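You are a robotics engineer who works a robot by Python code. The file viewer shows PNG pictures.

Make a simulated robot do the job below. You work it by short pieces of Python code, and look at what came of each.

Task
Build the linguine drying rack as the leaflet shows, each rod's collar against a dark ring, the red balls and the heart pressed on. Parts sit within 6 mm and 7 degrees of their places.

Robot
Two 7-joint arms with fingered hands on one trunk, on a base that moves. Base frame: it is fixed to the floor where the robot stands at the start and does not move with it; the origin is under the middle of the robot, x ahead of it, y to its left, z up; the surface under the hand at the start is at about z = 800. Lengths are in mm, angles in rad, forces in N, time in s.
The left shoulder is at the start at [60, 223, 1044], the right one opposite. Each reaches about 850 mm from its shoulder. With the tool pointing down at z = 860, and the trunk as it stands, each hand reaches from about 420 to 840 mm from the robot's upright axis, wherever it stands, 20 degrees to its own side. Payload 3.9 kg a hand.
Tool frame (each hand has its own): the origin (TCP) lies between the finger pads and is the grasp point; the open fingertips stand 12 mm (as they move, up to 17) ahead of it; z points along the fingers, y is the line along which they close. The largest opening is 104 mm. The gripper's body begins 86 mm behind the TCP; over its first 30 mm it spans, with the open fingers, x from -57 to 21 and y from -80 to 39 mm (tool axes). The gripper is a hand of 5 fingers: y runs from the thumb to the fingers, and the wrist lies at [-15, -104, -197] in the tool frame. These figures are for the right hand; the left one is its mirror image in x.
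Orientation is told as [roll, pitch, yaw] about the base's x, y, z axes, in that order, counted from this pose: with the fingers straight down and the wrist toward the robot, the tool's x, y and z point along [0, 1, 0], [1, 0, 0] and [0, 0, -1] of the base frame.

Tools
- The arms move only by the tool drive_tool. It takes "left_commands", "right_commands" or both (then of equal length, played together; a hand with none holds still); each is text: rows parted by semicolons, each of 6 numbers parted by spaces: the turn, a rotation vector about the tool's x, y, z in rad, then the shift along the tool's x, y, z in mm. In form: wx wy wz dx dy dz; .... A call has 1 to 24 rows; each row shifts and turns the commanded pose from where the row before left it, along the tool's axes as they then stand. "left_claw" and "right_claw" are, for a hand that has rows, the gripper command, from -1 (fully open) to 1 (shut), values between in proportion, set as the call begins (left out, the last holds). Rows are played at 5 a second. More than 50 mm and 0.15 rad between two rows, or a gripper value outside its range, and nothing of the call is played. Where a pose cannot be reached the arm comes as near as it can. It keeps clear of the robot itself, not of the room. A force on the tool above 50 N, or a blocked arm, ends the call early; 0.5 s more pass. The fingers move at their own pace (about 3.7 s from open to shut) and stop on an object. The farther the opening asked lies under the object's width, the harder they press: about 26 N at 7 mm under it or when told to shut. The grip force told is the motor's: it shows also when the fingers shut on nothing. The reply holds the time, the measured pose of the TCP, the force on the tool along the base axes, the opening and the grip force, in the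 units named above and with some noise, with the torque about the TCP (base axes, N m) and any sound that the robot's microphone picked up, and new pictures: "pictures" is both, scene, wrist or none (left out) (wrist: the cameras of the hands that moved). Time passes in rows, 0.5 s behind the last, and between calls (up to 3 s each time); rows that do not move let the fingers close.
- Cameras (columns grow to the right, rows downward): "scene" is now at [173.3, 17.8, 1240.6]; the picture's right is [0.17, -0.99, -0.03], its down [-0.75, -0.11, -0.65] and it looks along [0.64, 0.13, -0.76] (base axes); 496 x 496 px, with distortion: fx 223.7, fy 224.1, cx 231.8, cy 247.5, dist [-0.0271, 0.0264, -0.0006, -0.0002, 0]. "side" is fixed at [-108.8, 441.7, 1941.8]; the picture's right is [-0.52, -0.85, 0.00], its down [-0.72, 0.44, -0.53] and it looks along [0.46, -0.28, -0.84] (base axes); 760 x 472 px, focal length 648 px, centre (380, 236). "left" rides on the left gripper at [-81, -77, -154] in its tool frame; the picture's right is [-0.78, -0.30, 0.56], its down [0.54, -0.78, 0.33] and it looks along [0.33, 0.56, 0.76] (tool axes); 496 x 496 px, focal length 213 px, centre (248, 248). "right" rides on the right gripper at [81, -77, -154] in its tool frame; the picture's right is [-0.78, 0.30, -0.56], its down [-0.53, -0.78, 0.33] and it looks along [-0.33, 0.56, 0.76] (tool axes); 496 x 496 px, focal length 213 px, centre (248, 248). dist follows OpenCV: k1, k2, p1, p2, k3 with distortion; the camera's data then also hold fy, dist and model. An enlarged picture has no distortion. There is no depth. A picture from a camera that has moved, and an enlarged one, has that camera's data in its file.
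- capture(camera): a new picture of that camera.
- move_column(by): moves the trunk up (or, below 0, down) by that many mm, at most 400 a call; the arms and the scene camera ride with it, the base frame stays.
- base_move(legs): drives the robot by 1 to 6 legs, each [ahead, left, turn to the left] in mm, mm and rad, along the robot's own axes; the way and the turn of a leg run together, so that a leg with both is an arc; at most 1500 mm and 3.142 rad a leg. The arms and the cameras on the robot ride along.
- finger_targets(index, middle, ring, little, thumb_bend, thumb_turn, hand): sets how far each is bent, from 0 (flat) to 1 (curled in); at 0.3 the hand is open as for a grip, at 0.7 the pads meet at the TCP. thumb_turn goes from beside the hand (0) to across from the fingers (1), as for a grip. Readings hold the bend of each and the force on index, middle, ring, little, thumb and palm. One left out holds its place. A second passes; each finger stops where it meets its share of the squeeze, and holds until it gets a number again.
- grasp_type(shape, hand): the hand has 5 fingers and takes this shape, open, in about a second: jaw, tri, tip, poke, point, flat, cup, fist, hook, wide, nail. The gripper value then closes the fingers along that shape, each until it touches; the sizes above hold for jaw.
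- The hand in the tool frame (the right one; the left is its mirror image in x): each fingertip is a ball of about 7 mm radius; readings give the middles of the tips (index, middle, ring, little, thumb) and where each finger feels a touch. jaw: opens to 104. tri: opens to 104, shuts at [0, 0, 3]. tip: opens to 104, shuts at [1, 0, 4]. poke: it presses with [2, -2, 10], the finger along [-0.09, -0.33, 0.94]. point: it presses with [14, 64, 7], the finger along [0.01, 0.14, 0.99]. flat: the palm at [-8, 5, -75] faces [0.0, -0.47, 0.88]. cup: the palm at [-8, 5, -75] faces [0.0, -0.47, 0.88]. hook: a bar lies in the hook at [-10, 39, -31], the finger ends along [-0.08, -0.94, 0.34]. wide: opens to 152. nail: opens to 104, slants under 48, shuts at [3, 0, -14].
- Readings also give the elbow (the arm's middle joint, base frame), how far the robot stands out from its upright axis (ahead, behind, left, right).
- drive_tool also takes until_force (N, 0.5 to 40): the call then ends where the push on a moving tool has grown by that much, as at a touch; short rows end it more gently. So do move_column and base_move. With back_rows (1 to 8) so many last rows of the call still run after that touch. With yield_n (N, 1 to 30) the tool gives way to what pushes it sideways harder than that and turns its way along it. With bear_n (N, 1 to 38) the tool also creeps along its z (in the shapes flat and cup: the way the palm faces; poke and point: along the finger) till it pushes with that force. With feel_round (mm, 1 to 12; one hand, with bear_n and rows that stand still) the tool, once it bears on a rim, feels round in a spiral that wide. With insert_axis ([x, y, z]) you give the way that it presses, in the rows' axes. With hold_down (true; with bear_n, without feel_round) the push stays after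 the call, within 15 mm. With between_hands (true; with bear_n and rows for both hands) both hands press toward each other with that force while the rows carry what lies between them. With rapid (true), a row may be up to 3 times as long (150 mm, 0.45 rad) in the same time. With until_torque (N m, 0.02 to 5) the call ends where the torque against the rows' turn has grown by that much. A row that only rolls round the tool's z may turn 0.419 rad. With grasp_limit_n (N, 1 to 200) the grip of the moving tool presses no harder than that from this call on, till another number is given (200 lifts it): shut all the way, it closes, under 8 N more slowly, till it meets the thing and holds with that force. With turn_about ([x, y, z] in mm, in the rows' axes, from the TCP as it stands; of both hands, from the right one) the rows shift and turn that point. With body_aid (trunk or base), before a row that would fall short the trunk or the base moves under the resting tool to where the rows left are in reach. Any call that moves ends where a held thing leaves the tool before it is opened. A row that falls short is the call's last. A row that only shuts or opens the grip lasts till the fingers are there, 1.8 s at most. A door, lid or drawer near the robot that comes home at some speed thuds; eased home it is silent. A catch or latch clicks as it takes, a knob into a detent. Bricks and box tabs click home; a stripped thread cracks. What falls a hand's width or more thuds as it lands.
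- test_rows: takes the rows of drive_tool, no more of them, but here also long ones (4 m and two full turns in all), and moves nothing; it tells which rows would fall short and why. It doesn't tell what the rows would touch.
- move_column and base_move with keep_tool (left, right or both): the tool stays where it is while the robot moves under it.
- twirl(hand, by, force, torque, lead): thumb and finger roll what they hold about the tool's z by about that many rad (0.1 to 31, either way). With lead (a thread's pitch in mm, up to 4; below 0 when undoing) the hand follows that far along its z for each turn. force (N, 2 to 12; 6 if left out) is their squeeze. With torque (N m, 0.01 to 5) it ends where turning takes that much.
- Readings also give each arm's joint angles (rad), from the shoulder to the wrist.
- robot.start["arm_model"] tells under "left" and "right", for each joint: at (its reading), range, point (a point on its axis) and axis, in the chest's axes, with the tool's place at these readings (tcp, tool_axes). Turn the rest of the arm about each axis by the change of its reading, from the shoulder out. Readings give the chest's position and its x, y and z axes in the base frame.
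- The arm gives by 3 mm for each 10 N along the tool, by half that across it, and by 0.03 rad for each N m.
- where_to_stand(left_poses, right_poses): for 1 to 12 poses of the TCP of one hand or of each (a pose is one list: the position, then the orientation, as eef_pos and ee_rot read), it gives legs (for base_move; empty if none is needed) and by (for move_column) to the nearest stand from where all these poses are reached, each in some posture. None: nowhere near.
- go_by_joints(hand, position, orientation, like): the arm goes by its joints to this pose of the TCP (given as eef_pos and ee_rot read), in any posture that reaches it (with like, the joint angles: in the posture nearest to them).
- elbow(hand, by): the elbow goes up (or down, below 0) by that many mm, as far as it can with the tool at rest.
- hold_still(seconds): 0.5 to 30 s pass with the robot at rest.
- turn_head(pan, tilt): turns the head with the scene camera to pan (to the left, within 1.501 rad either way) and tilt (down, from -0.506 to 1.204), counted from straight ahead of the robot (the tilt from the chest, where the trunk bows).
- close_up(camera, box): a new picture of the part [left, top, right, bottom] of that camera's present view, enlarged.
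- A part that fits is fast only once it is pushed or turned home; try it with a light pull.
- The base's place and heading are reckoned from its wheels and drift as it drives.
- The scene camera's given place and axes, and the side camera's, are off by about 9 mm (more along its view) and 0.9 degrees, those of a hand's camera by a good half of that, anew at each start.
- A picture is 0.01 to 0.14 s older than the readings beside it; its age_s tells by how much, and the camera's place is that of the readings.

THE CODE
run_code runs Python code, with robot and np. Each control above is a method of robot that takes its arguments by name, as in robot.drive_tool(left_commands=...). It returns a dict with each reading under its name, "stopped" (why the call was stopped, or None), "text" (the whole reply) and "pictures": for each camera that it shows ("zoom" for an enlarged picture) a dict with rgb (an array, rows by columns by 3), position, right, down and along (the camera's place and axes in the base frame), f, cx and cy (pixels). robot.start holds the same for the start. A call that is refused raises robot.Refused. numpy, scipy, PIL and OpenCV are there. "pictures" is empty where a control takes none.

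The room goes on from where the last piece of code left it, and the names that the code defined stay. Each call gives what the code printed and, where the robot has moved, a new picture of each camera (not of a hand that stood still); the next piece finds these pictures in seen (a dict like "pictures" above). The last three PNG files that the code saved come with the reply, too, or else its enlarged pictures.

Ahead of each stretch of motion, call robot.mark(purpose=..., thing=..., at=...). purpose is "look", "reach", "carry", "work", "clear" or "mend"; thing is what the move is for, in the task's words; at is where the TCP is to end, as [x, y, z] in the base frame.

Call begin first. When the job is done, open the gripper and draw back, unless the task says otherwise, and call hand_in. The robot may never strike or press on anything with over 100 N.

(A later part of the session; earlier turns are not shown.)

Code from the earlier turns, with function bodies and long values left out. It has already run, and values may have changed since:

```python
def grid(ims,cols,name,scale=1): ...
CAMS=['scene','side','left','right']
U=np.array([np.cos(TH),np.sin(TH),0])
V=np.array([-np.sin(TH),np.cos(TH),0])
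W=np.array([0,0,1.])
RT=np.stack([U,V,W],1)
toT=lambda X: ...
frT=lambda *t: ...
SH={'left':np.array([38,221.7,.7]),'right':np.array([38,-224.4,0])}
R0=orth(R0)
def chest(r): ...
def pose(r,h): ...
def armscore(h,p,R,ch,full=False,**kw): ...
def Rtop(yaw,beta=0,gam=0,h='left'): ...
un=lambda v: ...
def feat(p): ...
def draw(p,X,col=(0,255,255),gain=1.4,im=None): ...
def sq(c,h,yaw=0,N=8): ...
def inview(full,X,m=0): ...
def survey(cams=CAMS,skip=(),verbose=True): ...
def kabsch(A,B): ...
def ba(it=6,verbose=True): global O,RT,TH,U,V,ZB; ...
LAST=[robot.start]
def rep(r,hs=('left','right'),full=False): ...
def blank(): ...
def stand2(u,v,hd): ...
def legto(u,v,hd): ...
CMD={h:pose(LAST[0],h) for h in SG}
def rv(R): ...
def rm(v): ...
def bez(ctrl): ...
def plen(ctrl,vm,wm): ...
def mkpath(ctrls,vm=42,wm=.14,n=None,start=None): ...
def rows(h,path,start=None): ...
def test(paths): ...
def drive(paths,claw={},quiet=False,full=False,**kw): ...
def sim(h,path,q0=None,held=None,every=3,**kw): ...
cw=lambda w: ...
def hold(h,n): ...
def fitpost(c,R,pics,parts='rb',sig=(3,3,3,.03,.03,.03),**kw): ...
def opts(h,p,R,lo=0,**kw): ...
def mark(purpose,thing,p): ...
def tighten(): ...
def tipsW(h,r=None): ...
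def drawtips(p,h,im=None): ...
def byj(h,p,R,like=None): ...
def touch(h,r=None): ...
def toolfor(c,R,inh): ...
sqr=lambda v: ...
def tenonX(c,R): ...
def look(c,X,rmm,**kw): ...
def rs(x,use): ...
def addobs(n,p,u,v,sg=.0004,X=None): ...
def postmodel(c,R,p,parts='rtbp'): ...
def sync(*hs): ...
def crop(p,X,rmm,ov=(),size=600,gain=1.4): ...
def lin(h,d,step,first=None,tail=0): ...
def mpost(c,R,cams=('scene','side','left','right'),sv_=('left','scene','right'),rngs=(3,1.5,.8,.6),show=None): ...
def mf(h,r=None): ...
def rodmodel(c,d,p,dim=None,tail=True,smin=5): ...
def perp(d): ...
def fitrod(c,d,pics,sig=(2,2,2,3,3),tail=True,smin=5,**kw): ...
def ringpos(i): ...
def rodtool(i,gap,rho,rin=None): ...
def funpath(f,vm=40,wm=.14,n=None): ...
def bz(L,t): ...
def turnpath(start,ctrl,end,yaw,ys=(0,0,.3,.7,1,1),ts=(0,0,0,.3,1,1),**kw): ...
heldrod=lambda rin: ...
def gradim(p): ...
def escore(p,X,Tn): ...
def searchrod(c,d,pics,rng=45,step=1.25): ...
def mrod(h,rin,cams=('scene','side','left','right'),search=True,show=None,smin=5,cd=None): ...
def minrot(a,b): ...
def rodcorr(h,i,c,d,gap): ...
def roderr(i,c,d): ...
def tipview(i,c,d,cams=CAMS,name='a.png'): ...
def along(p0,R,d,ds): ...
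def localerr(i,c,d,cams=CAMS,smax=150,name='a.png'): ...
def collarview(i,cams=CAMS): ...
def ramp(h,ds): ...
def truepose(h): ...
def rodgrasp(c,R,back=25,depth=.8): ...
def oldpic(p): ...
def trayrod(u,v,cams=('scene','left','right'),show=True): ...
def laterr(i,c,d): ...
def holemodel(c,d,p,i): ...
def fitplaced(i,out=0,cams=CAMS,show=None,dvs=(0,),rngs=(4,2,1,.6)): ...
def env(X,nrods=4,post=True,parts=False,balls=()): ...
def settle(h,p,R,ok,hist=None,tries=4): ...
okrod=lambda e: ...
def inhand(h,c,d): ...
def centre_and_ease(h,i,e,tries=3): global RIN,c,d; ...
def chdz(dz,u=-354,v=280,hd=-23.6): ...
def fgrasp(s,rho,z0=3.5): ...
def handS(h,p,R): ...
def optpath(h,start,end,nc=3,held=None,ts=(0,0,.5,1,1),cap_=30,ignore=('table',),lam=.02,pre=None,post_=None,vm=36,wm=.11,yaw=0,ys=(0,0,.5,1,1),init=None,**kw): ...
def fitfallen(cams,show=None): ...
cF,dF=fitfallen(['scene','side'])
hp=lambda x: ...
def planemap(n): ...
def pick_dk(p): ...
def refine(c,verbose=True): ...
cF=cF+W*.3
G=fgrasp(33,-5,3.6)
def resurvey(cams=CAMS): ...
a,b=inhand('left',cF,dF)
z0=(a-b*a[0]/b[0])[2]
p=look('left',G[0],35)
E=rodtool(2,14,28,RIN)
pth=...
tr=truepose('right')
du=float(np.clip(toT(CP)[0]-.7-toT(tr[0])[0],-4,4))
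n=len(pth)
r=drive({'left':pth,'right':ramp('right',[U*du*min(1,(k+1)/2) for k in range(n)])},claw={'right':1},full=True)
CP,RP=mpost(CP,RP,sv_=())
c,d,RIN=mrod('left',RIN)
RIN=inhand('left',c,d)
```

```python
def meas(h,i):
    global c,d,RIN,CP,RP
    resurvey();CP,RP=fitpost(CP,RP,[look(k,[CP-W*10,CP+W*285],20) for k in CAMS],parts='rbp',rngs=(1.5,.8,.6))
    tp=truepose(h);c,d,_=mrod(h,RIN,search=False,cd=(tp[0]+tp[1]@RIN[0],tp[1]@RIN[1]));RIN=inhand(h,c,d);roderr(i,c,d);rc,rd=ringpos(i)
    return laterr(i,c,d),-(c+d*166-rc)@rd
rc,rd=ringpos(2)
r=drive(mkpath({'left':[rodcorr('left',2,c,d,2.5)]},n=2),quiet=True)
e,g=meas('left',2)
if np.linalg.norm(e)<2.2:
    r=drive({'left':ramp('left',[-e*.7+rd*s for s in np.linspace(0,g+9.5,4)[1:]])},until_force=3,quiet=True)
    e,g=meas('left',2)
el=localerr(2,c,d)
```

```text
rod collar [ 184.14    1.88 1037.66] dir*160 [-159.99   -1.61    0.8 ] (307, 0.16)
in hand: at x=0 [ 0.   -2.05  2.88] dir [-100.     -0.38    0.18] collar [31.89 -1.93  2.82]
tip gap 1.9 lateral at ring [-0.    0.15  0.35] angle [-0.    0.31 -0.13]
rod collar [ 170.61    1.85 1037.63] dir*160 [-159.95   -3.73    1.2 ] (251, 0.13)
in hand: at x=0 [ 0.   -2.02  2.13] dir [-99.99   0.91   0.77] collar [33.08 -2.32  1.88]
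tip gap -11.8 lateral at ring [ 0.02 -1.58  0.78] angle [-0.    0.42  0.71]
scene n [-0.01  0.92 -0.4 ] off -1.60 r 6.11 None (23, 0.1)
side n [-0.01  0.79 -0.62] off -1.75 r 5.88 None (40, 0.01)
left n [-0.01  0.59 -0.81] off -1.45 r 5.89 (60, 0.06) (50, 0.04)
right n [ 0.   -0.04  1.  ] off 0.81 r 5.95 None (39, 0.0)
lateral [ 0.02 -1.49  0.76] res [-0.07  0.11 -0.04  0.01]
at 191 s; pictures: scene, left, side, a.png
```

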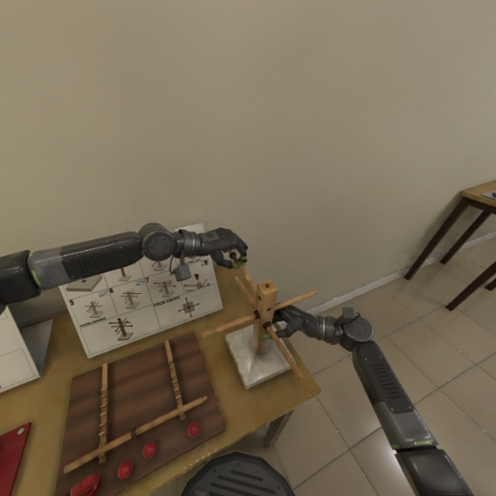

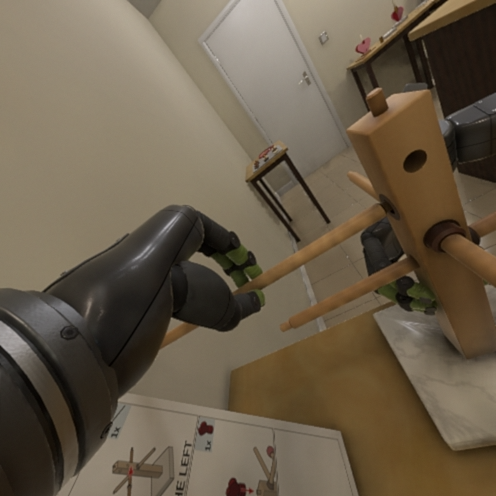

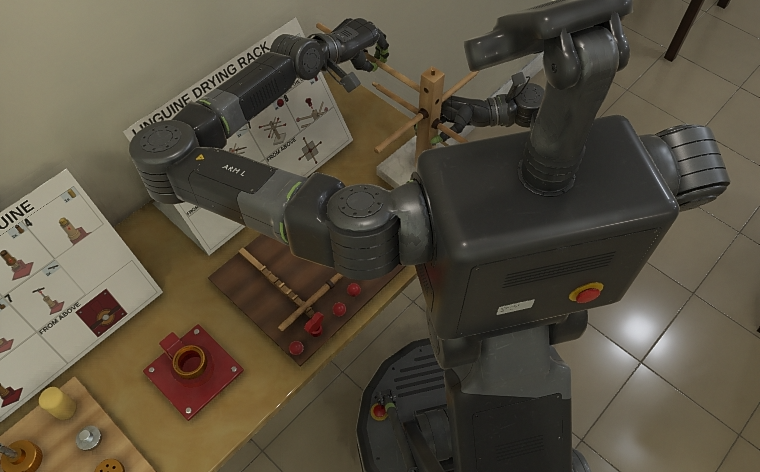

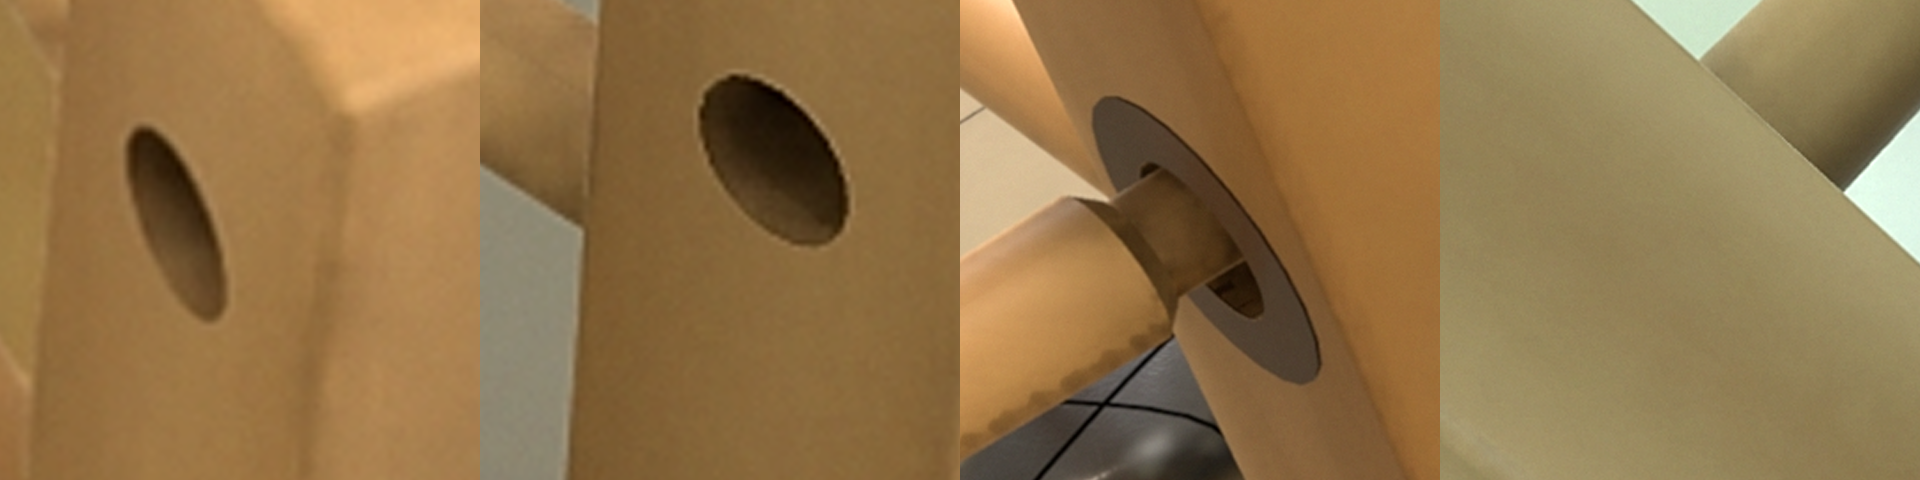

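```python
rep(LAST[0],['left'],True)
r=drive({'left':ramp('left',[-el+rd*.5])},quiet=True);rep(r,['left'],True)
e,g=meas('left',2)
el=localerr(2,c,d)
```

```text
t 190.6 stopped: None []
left T [ 137.83   -0.2  1041.2 ] rot [-0.01 -0.49 -1.29] F [ 0.61 -0.06  0.6 ] M [-0.01  0.    0.  ] w 6.2 g 13.7 
   q [1.349, 0.899, -1.506, 1.772, 1.686, -0.365, -0.295] ff [7.4, 6.3, 0.0, 0.0, 13.8, 0.0]
   tips [[-7.9, 9.1, 4.4], [8.9, 9.1, 3.9], [24.9, -4.3, -65.6], [37.0, -4.9, -71.5], [-0.6, -12.0, 3.4]] [('left_touch', [[-7.7, 4.4, 3.5], [8.5, 3.6, 3.4], None, None, [-0.3, -6.9, 3.5]])]
t 191.2 stopped: None []
left T [ 137.64    2.54 1040.4 ] rot [-0.01 -0.49 -1.29] F [-0.58 -0.98 -0.6 ] M [-0.01 -0.02  0.01] w 6.2 g 14.0 
   q [1.349, 0.904, -1.506, 1.778, 1.682, -0.365, -0.291] ff [7.4, 6.2, 0.1, 0.0, 13.8, 0.0]
   tips [[-7.9, 9.1, 4.4], [8.9, 9.1, 3.9], [24.9, -4.3, -65.6], [37.0, -4.9, -71.5], [-0.6, -12.0, 3.4]] [('left_touch', [[-8.3, 3.9, 3.5], [9.4, 4.3, 4.4], None, None, [-0.6, -7.1, 2.8]])]
rod collar [ 171.99    3.36 1037.29] dir*160 [-159.96   -3.54    1.23] (278, 0.16)
in hand: at x=0 [ 0.   -1.25  2.81] dir [-99.99   0.83   0.68] collar [33.57 -1.53  2.59]
tip gap -10.2 lateral at ring [ 0.   -0.16  0.35] angle [-0.01  0.47  0.38]
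scene n [-0.01  0.92 -0.4 ] off -0.14 r 6.01 None (24, 0.08)
side n [-0.01  0.78 -0.62] off -0.38 r 5.87 None (44, 0.01)
left n [-0.01  0.59 -0.81] off -0.32 r 5.89 (60, 0.03) (50, 0.06)
right n [ 0.   -0.04  1.  ] off 0.37 r 5.95 None (39, 0.0)
lateral [ 0.   -0.06  0.38] res [-0.07  0.09 -0.02  0.01]
at 191 s; pictures: scene, side, a.png
```

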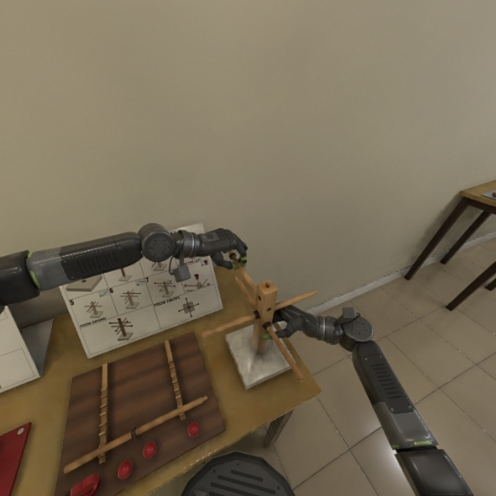

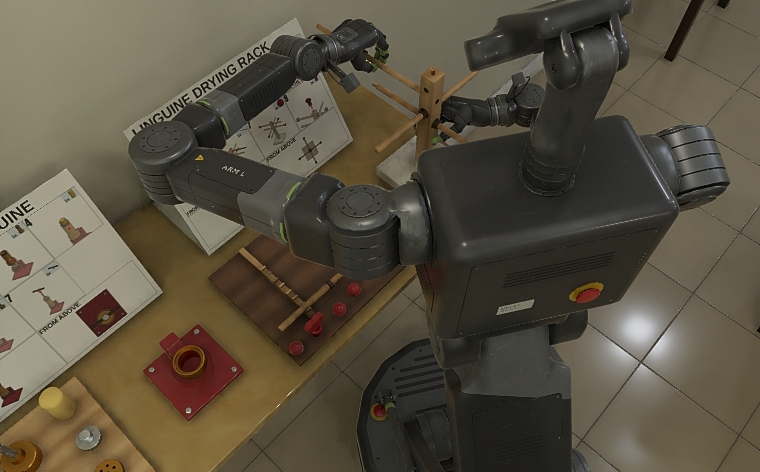

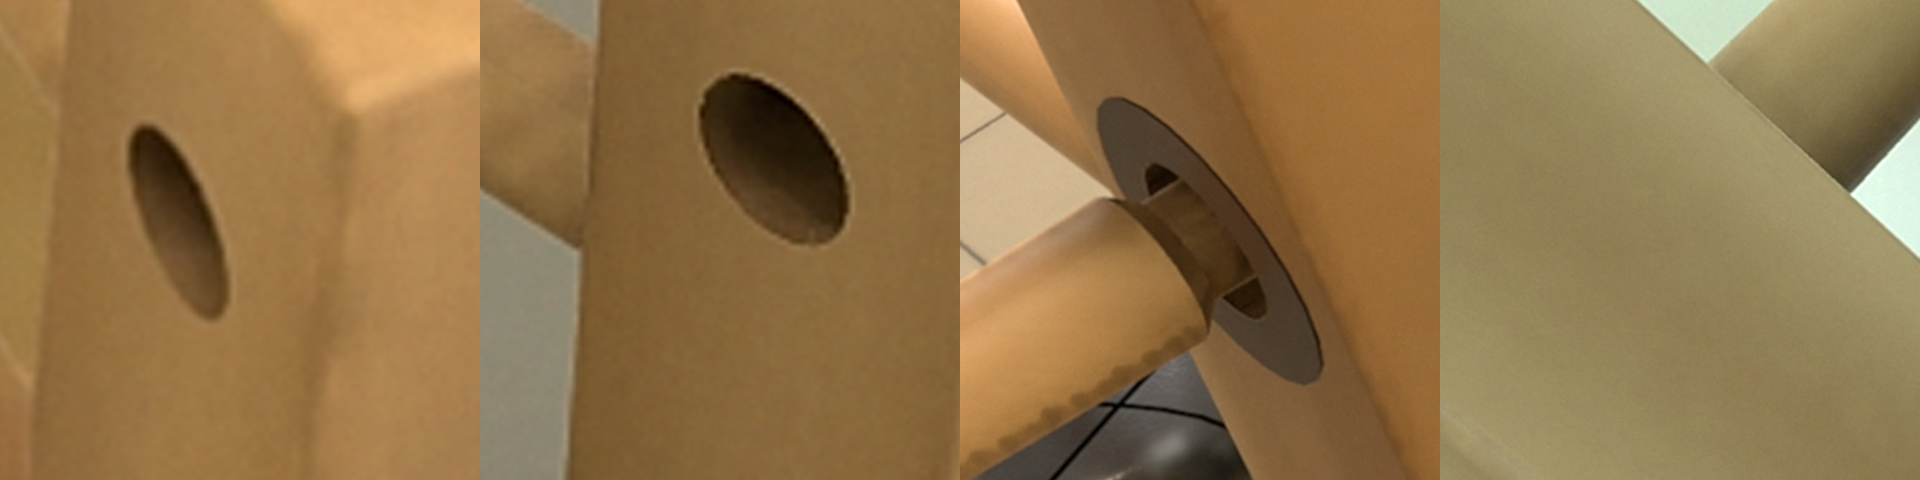

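```python
r=drive({'left':ramp('left',[-W*.2+rd*s for s in(2,4,5.5)])},quiet=True);rep(r,['left'],True)
e,g=meas('left',2)
el=localerr(2,c,d)
```

```text
t 192.1 stopped: None []
left T [ 133.82    1.82 1041.9 ] rot [-0.01 -0.49 -1.29] F [ 0.81  0.71 -0.3 ] M [0.02 0.   0.  ] w 6.2 g 14.0 
   q [1.356, 0.908, -1.518, 1.796, 1.644, -0.356, -0.248] ff [7.4, 6.2, 0.0, 0.1, 13.7, 0.0]
   tips [[-7.9, 9.1, 4.4], [8.9, 9.1, 3.9], [24.9, -4.3, -65.6], [37.0, -4.9, -71.5], [-0.6, -12.0, 3.4]] [('left_touch', [[-8.4, 4.1, 3.4], [9.7, 3.8, 3.5], None, None, [0.6, -7.2, 3.0]])]
rod collar [ 167.44    3.31 1037.64] dir*160 [-159.95   -3.65    1.21] (263, 0.11)
in hand: at x=0 [ 0.   -1.89  3.16] dir [-99.99   0.87   0.84] collar [34.05 -2.19  2.87]
tip gap -15.0 lateral at ring [-0.    0.18  0.84] angle [-0.    0.39  0.94]
scene n [-0.01  0.92 -0.4 ] off 0.08 r 5.93 None (25, 0.09)
side n [-0.01  0.79 -0.62] off -0.37 r 5.88 None (41, 0.01)
left n [-0.    0.59 -0.81] off -0.48 r 5.89 (56, 0.08) (50, 0.06)
right n [ 0.   -0.04  1.  ] off 0.82 r 5.96 None (35, 0.0)
lateral [-0.    0.36  0.86] res [-0.09  0.12 -0.01  0.03]
at 192 s; pictures: scene, left, side, a.png
```

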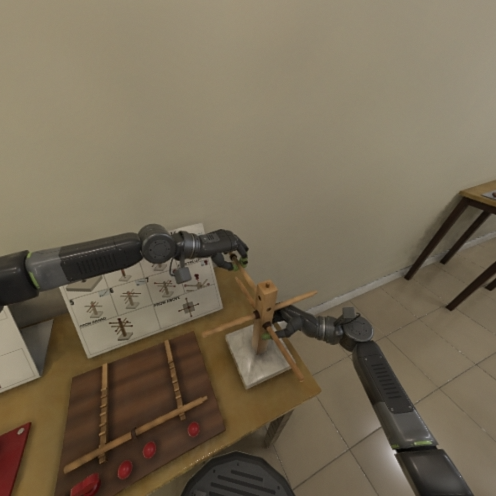

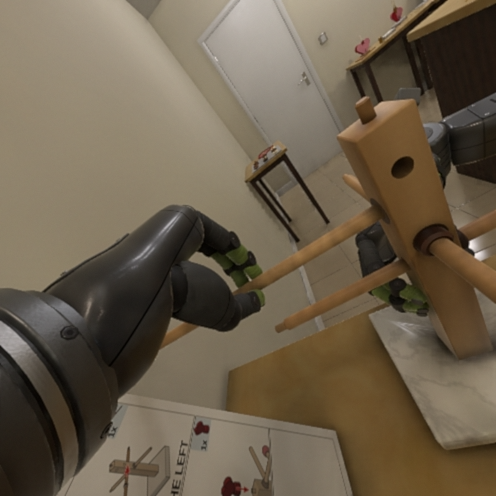

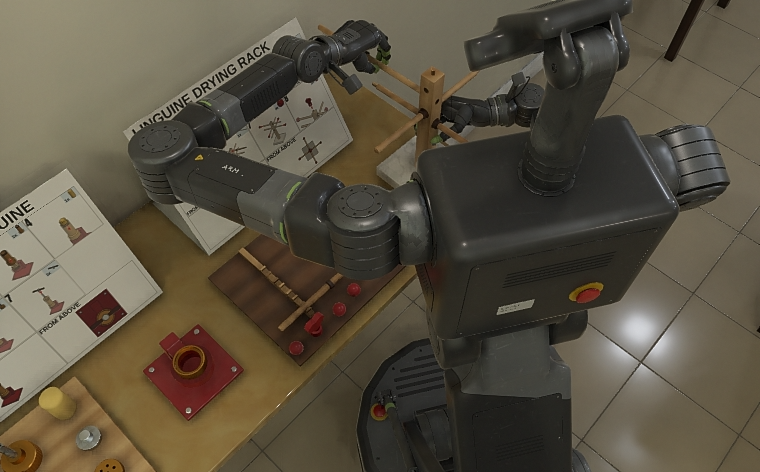

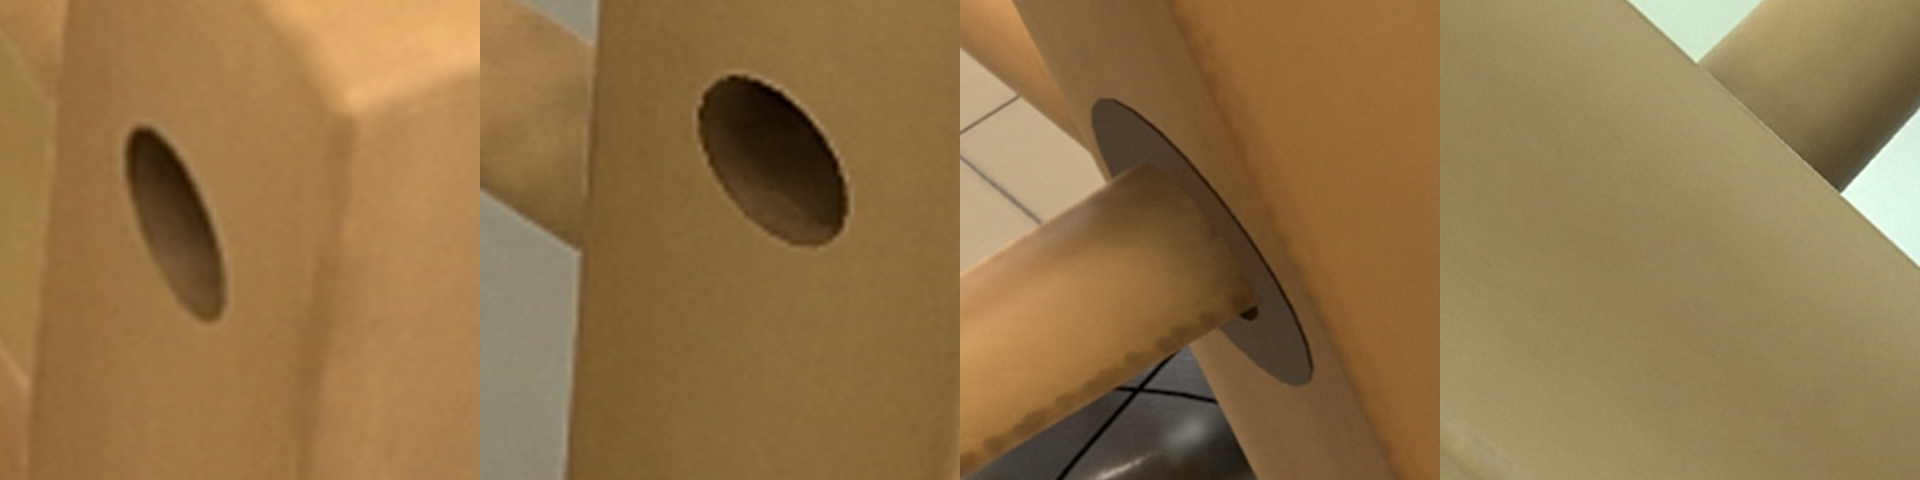

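```python
e1=rodcorr('left',2,c,d,-20);e2=rodcorr('left',2,c,d,-99)
p0,R0_=CMD['left']
pth=[((p0+e1[0])/2,R0_@rm(rv(R0_.T@e1[1])/2)),e1]+along(e1[0],e1[1],rd,np.linspace(0,79,17)[1:])
sim('left',pth[-1:],nrods=2)
r=drive({'left':pth},until_force=4,full=True)
e,g=meas('left',2);blank()
```

```text
0 T [  49.   -1. 1042.] q [ 1.15  0.89 -1.31  2.06  1.05 -0.51  0.28] dq 0.60 arm 68 hand post 10 
left err T [ 0.83  0.12 -1.09] deg [ 0.02 -0.06 -0.02]
t 196.1 stopped: None []
left T [  50.12   -1.28 1040.6 ] rot [-0.   -0.49 -1.31] F [-0.31  0.39  0.5 ] M [-0.02 -0.    0.07] w 4.5 g 15.0 
   q [1.255, 0.897, -1.44, 2.059, 1.009, -0.45, 0.365] ff [7.0, 6.4, 0.0, 0.0, 13.2, 0.0]
   tips [[-8.4, 8.9, 5.0], [8.8, 9.9, 4.4], [24.9, -4.3, -65.6], [37.0, -4.9, -71.5], [-0.6, -12.0, 3.4]] [('left_touch', [[-8.4, 5.3, 3.7], [9.0, 5.4, 4.2], None, None, [0.0, -6.9, 3.0]])]
rod collar [  83.56   -1.81 1036.74] dir*160 [-159.95    3.16    2.34] (292, 0.18)
in hand: at x=0 [ 0.   -0.96  3.64] dir [-99.98  -0.74  -2.07] collar [32.75 -0.72  4.32]
tip gap -98.7 lateral at ring [ 0.   -0.42 -0.5 ] angle [-0.01  0.84 -1.71]
at 196 s; pictures: scene, left, side, z.png
```

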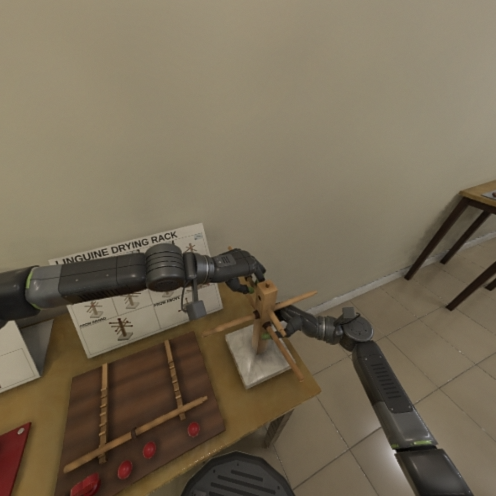

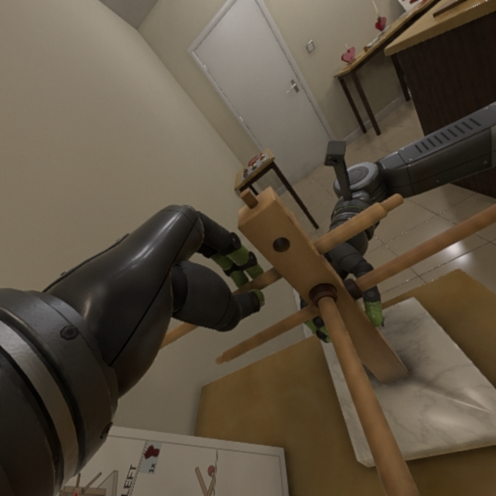

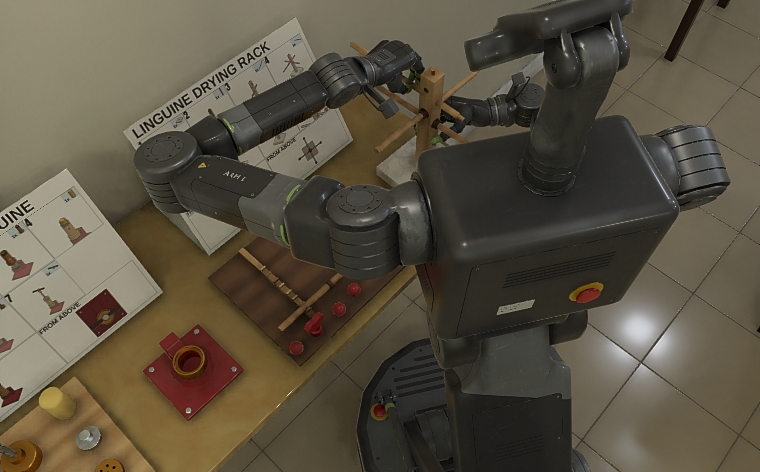

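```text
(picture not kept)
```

```python
p0,R0_=CMD['left']
mark('reach','third rod',p0-rd*66)
r=drive({'left':hold('left',4)+[(p0-rd*s-W*3*s/66-V*1.5*s/66,R0_) for s in(8,26,46,60,66)]},claw={'left':cw(28)},full=True)
resurvey();c,d=fitplaced(2,67,dvs=(-3,0,3));a,b=inhand('left',c,d);blank()
```

```text
left err T [ 0.3  -0.67  0.09] deg [ 0.02 -0.01 -0.05]
t 199.4 stopped: None []
left T [ 115.59   -2.79 1038.8 ] rot [-0.   -0.49 -1.31] F [ 0.05  0.19 -0.2 ] M [-0.02 -0.03  0.01] w 27.1 g 0.0 
   q [1.401, 0.899, -1.59, 1.841, 1.552, -0.321, -0.14] ff [0.0, 0.0, 0.0, 0.0, 0.0, 0.1]
   tips [[-8.3, 20.9, 4.7], [9.1, 20.7, 3.7], [24.6, -7.1, -54.6], [36.8, -7.6, -61.6], [0.2, -22.5, 2.4]] []
rod 3 out 67.5 centre [-0.07  0.06] tip off [-3.12  5.18] (462, 0.21)
in hand: at x=0 [ 0.   -2.31  4.56] dir [-99.94   1.02  -3.43] collar [-32.89  -1.97   3.43]
at 199 s; pictures: scene, left, side, z.png
```

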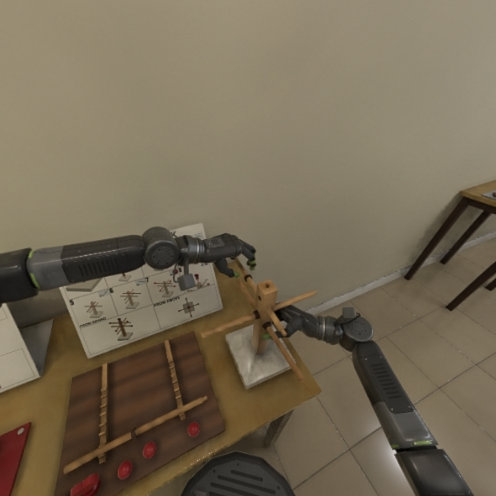

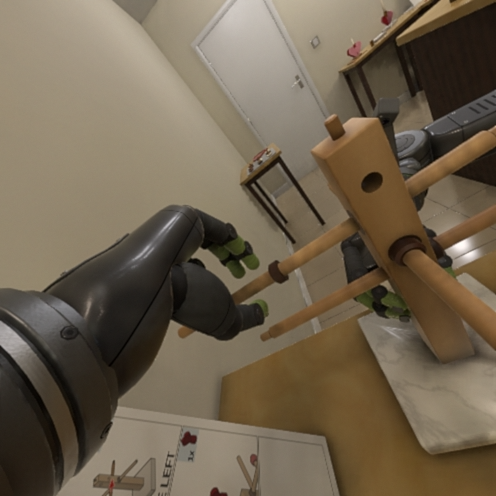

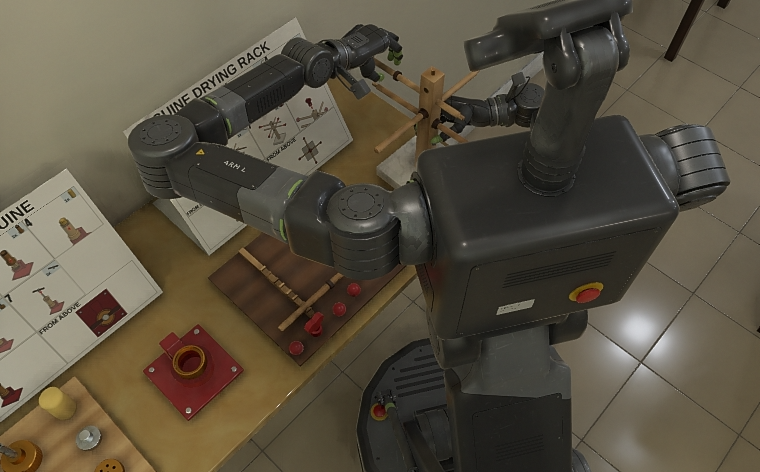

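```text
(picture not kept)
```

```python
p0,R0_=CMD['left']
r=drive({'left':[(p0+R0_@[0,-.4,1],R0_)]*5},claw={'left':1},full=True)
resurvey();c,d=fitplaced(2,67.5,dvs=(-1.5,0,1.5));RIN=inhand('left',c,d)
rc,rd=ringpos(2);out=-(c-rc)@rd;X=c-d*33;lat=(X-rc)-rd*((X-rc)@rd);print(out,lat@RT)
ss=list(np.linspace(0,out-4,14)[1:])+[out-2,out-.5,out+1.2]
pth=ramp('left',[rd*s-lat*min(1,s/25) for s in ss])
mark('work','third rod',pth[-1][0])
r=drive({'left':pth},until_force=4,full=True)
resurvey();CP,RP=mpost(CP,RP,sv_=());c,d=fitplaced(2,0,dvs=(0,2));collarview(2)
```

```text
left err T [-0.07  1.1  -1.44] deg [ 0.13 -0.01 -0.05]
t 200.9 stopped: None []
left T [ 115.21   -1.14 1036.2 ] rot [-0.   -0.49 -1.31] F [-0.55  0.67  0.9 ] M [ 0.02 -0.01  0.01] w 4.6 g 14.1 
   q [1.398, 0.899, -1.59, 1.84, 1.552, -0.319, -0.143] ff [7.3, 5.7, 0.0, 0.0, 12.8, 0.0]
   tips [[-8.6, 7.3, 4.7], [8.5, 8.5, 3.7], [24.6, -6.5, -58.1], [36.1, -7.2, -63.8], [0.2, -13.3, 3.5]] [('left_touch', [[-9.5, 4.7, 3.5], [9.5, 4.4, 2.9], None, None, [-0.3, -8.2, 2.0]])]
rod 3 out 67.5 centre [-0.29 -0.08] tip off [-1.39  3.51] (461, 0.22)
in hand: at x=0 [ 0.   -0.48 -0.12] dir [-99.97   1.53  -1.8 ] collar [-32.54   0.02  -0.71]
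67.51488098966557 [ 0.01 -0.79 -2.81]
left err T [ 1.21 -0.17 -0.65] deg [ 0.13 -0.16  0.03]
t 204.4 stopped: None []
left T [  47.77   -2.31 1039.8 ] rot [ 0.   -0.49 -1.31] F [ 2.34 -0.94 -0.9 ] M [-0.03 -0.02  0.03] w 5.2 g 13.8 
   q [1.272, 0.894, -1.464, 2.063, 0.981, -0.443, 0.398] ff [8.5, 6.1, 0.1, 0.0, 13.4, 0.0]
   tips [[-9.1, 7.4, 3.6], [9.0, 8.2, 3.2], [25.4, -5.1, -65.2], [36.7, -5.8, -69.9], [0.8, -13.3, 3.3]] [('left_touch', [[-8.4, 4.2, 3.2], [8.9, 4.3, 2.7], None, None, [1.1, -7.3, 1.6]])]
post [-0.02 -0.04 -0.07] [0.05 0.01 0.4 ] (691, 0.13)
rod 3 out -0.1 centre [-0.35  0.29] tip off [-1.4  -0.67] (399, 0.19)
at 204 s; pictures: scene, left, side, a.png
```

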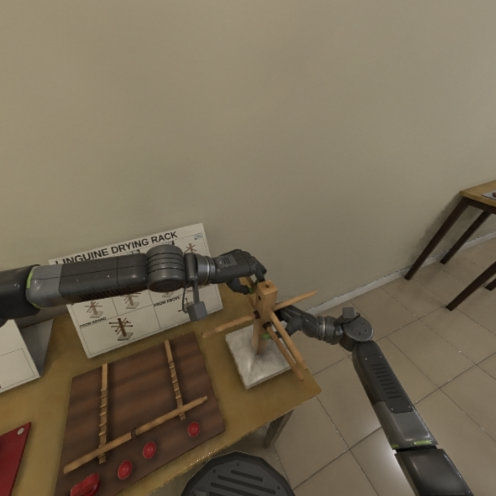

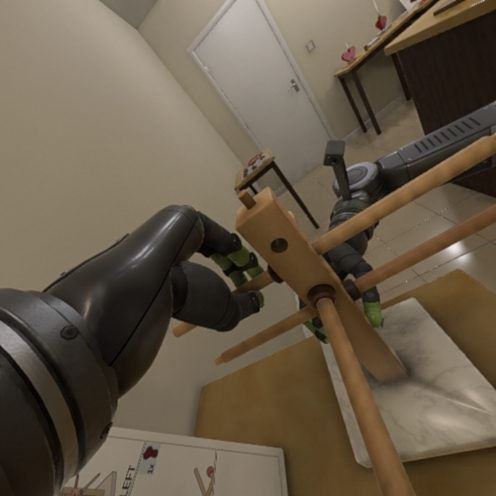

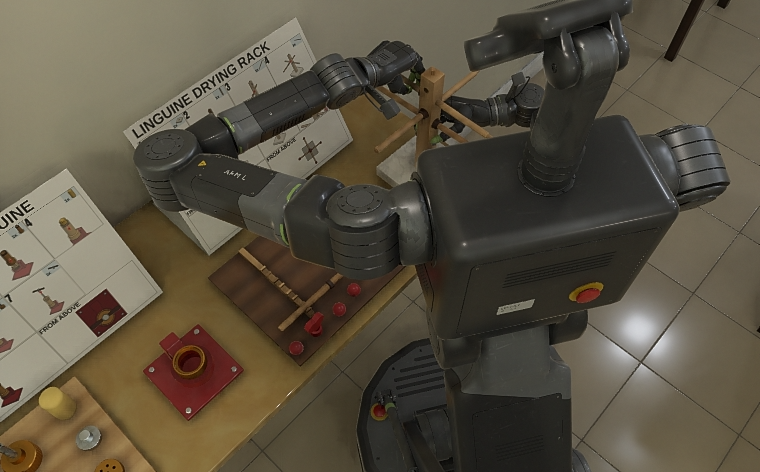

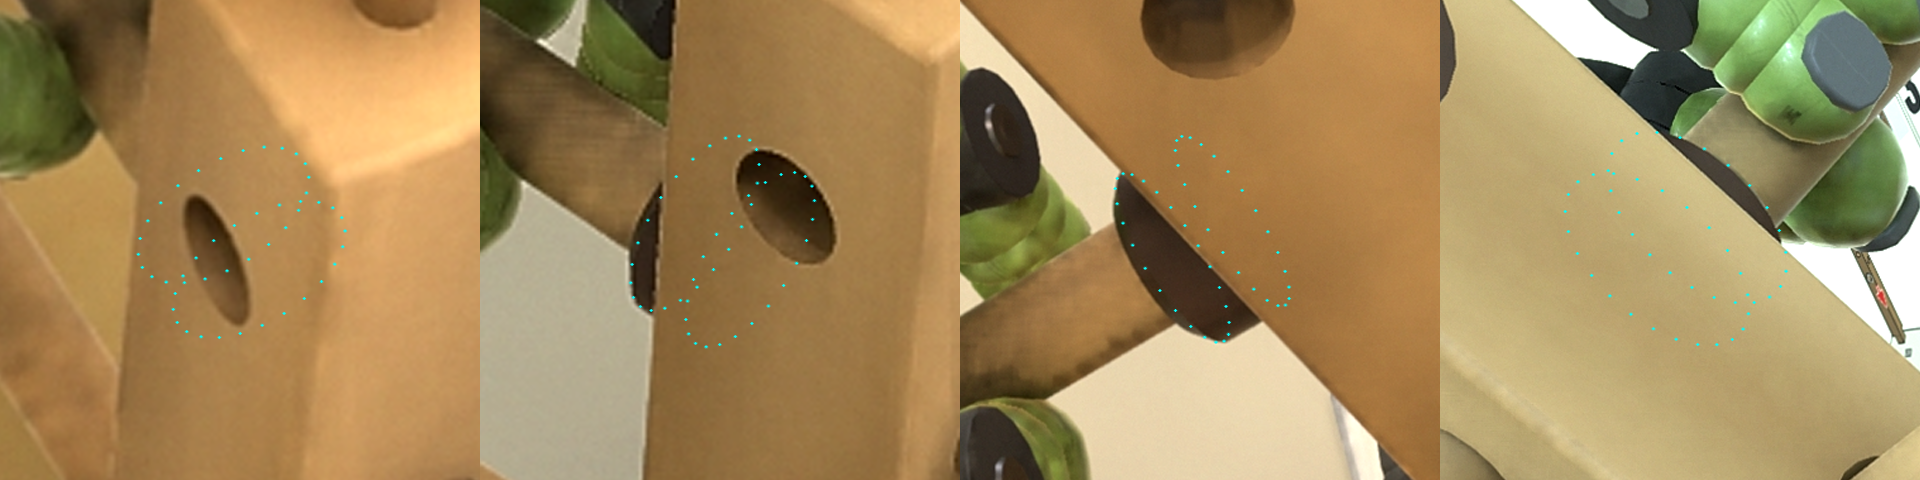

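```python
c4,d4=trayrod(-56,340.6,cams=('scene','side'))
ch=chest(LAST[0]);print([toT(ch[0]+ch[1]@SH[h]) for h in('left','right')],R0)
print('left picks')
for yaw,s in((0,28),(180,20)):
    for gam in(-25,-15,0,15,25):
        R=Rtop(yaw,0,gam);p=c4+d4*s-R@[0,0,3.4];X,r_=handS('left',p,R);sc,q=armscore('left',p,R,ch,nrods=3);print(yaw,gam,round(sc),q,'low',round((X[:,2]-r_).min()),'wrist',toT(X[-7]).round())
print('left place')
for sx,s in((-1,28),(1,20)):
    rin=(np.array([-sx*s,-1.5,3.3]),np.array([sx,0,0.]))
    for rho in(-60,-45,-30,-15,0,15,30,45,60):
        o=[]
        for gp in(16,-100 if sx<0 else -80):
            p,R=rodtool(3,gp,rho,rin);sc,q=armscore('left',p,R,ch,nrods=3);X,r_=handS('left',p,R);o+=[round(sc),q,round((env(X,nrods=3)-r_).min())]
        print(sx,rho,*o)
print('right pick');opts('right',c4+d4*20+W*3.4,Rtop(0,0,0,'right'),-30,nrods=3)
```

```text
tray rod [-58.16 340.6  826.6 ] [   0.67 -160.      0.  ] (236, 0.17)
[array([-214.93,  395.48, 1243.22]), array([-460.02,   22.74, 1242.77])] [[ 0.   0.8 -0.6]
 [ 1.   0.   0. ]
 [ 0.  -0.6 -0.8]]
left picks
0 -25 8 [-0.42 -0.06  0.14  2.46 -0.09 -1.84  0.4 ] low 817 wrist [ -68.  328. 1052.]
0 -15 0 [-0.57 -0.09  0.05  2.51 -0.22 -1.59  0.44] low 821 wrist [-107.  328. 1047.]
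0 0 -1 [-0.8  -0.09 -0.09  2.52 -0.48 -1.17  0.61] low 827 wrist [-162.  328. 1027.]
0 15 -23 [-0.97 -0.15 -0.16  2.43 -0.89 -0.75  0.9 ] low 821 wrist [-210.  328.  993.]
0 25 -37 [-1.03 -0.14 -0.2   2.32 -1.34 -0.62  1.33] low 817 wrist [-237.  328.  964.]
180 -25 18 [-0.2   0.74 -0.37  2.39  0.8  -1.85 -1.74] low 817 wrist [ -49.  306. 1052.]
180 -15 34 [-0.08  0.87 -0.44  2.29  1.1  -1.76 -1.7 ] low 821 wrist [  -9.  306. 1047.]
180 0 63 [ 0.29  1.08 -0.84  2.09  1.54 -1.53 -1.77] low 827 wrist [  46.  306. 1027.]
180 15 97 [ 1.03  1.11 -1.74  1.87  2.04 -1.31 -2.05] low 821 wrist [ 94. 306. 993.]
180 25 80 [ 0.96  1.05 -1.69  1.7   2.19 -1.45 -2.17] low 817 wrist [121. 306. 964.]
left place
-1 -60 -2 [ 1.6  -0.42 -1.55  0.86  1.19 -1.71 -1.31] 36 51 [ 1.77 -0.06 -1.73  1.57  1.44 -1.64 -0.95] 23
-1 -45 3 [ 1.67 -0.38 -1.59  0.75  1.53 -1.62 -1.43] 43 64 [ 1.75  0.03 -1.65  1.5   1.62 -1.57 -1.09] 24
-1 -30 2 [ 1.68 -0.39 -1.59  0.54  1.79 -1.63 -1.62] 49 73 [ 1.76  0.09 -1.66  1.39  1.88 -1.5  -1.27] 25
-1 -15 -100 None 56 78 [ 1.74  0.12 -1.69  1.24  2.14 -1.49 -1.46] 25
-1 0 -100 None 61 75 [ 1.78  0.1  -1.88  1.06 -0.6   1.5   1.43] 24
-1 15 -100 None 57 56 [ 1.79  0.02 -2.15  0.84 -0.16  1.63  1.19] 21
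-1 30 -100 None 52 18 [ 1.62 -0.05 -2.1   0.54 -0.04  1.89  1.17] 19
-1 45 -100 None 47 -100 None 20
-1 60 -100 None 42 -100 None 19
1 -60 -16 [ 1.06 -0.51 -1.55  0.91 -0.62 -2.02  1.58] 45 0 [ 0.62 -0.28 -1.23  1.48 -1.32 -1.9   1.16] 19
1 -45 -11 [ 1.25 -0.47 -1.58  1.01 -0.15 -2.07  1.68] 50 4 [ 0.64 -0.34 -1.11  1.56 -1.14 -1.95  1.07] 15
1 -30 -4 [ 1.44 -0.43 -1.59  1.06  0.34 -2.02  1.82] 55 14 [ 1.96 -0.31 -2.06  1.6   1.17 -1.86  2.41] 14
1 -15 5 [ 1.56 -0.37 -1.58  1.06  0.7  -1.91  1.86] 59 35 [ 1.92 -0.16 -1.92  1.6   1.22 -1.77  2.28] 14
1 0 14 [ 1.66 -0.31 -1.6   1.    1.04 -1.76  1.84] 63 53 [ 1.9  -0.05 -1.85  1.55  1.37 -1.65  2.15] 14
1 15 20 [ 1.69 -0.27 -1.59  0.89  1.3  -1.67  1.72] 57 67 [ 1.87  0.04 -1.79  1.47  1.53 -1.55  1.99] 14
1 30 21 [ 1.69 -0.26 -1.59  0.7   1.56 -1.62  1.55] 51 75 [ 1.81  0.1  -1.75  1.35  1.71 -1.51  1.81] 18
1 45 3 [ 1.57 -0.38 -1.13  0.32  1.28 -1.75  1.28] 44 78 [ 1.78  0.12 -1.78  1.19  1.96 -1.47  1.61] 23
1 60 -100 None 37 75 [ 1.76  0.1  -1.89  1.    2.29 -1.49  1.39] 27
right pick
0 30 [ 0.45 -0.27 -1.6   1.62 -0.11 -1.55  1.08] -5 [-290.   39.  962.]
0 45 [ 0.64 -0.29 -1.73  1.62  0.06 -1.56  1.27] 2 [-248.   17.  992.]
0 60 [ 0.83 -0.33 -1.87  1.62  0.23 -1.53  1.47] 0 [-210.    6. 1031.]
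0 75 [ 1.01 -0.39 -1.99  1.62  0.39 -1.47  1.66] -14 [-177.    7. 1077.]
0 90 [ 1.19 -0.48 -2.1   1.62  0.54 -1.38  1.83] -11 [-153.   19. 1126.]
0 105 [ 1.36 -0.58 -2.2   1.62  0.67 -1.27  2.  ] -26 [-140.   42. 1175.]
1 30 [ 0.45 -0.27 -1.6   1.62  3.03  1.55 -2.06] -25 [-290.   39.  962.]
1 60 [ 0.83 -0.33 -1.87  1.62 -2.91  1.53 -1.67] -8 [-210.    6. 1031.]
1 75 [ 1.01 -0.39 -1.99  1.62 -2.75  1.47 -1.49] -14 [-177.    7. 1077.]
1 90 [ 1.19 -0.48 -2.1   1.62 -2.61  1.38 -1.31] -11 [-153.   19. 1126.]
1 105 [ 1.36 -0.58 -2.2   1.62 -2.47  1.27 -1.14] -26 [-140.   42. 1175.]
at 204 s; pictures: a.png
```

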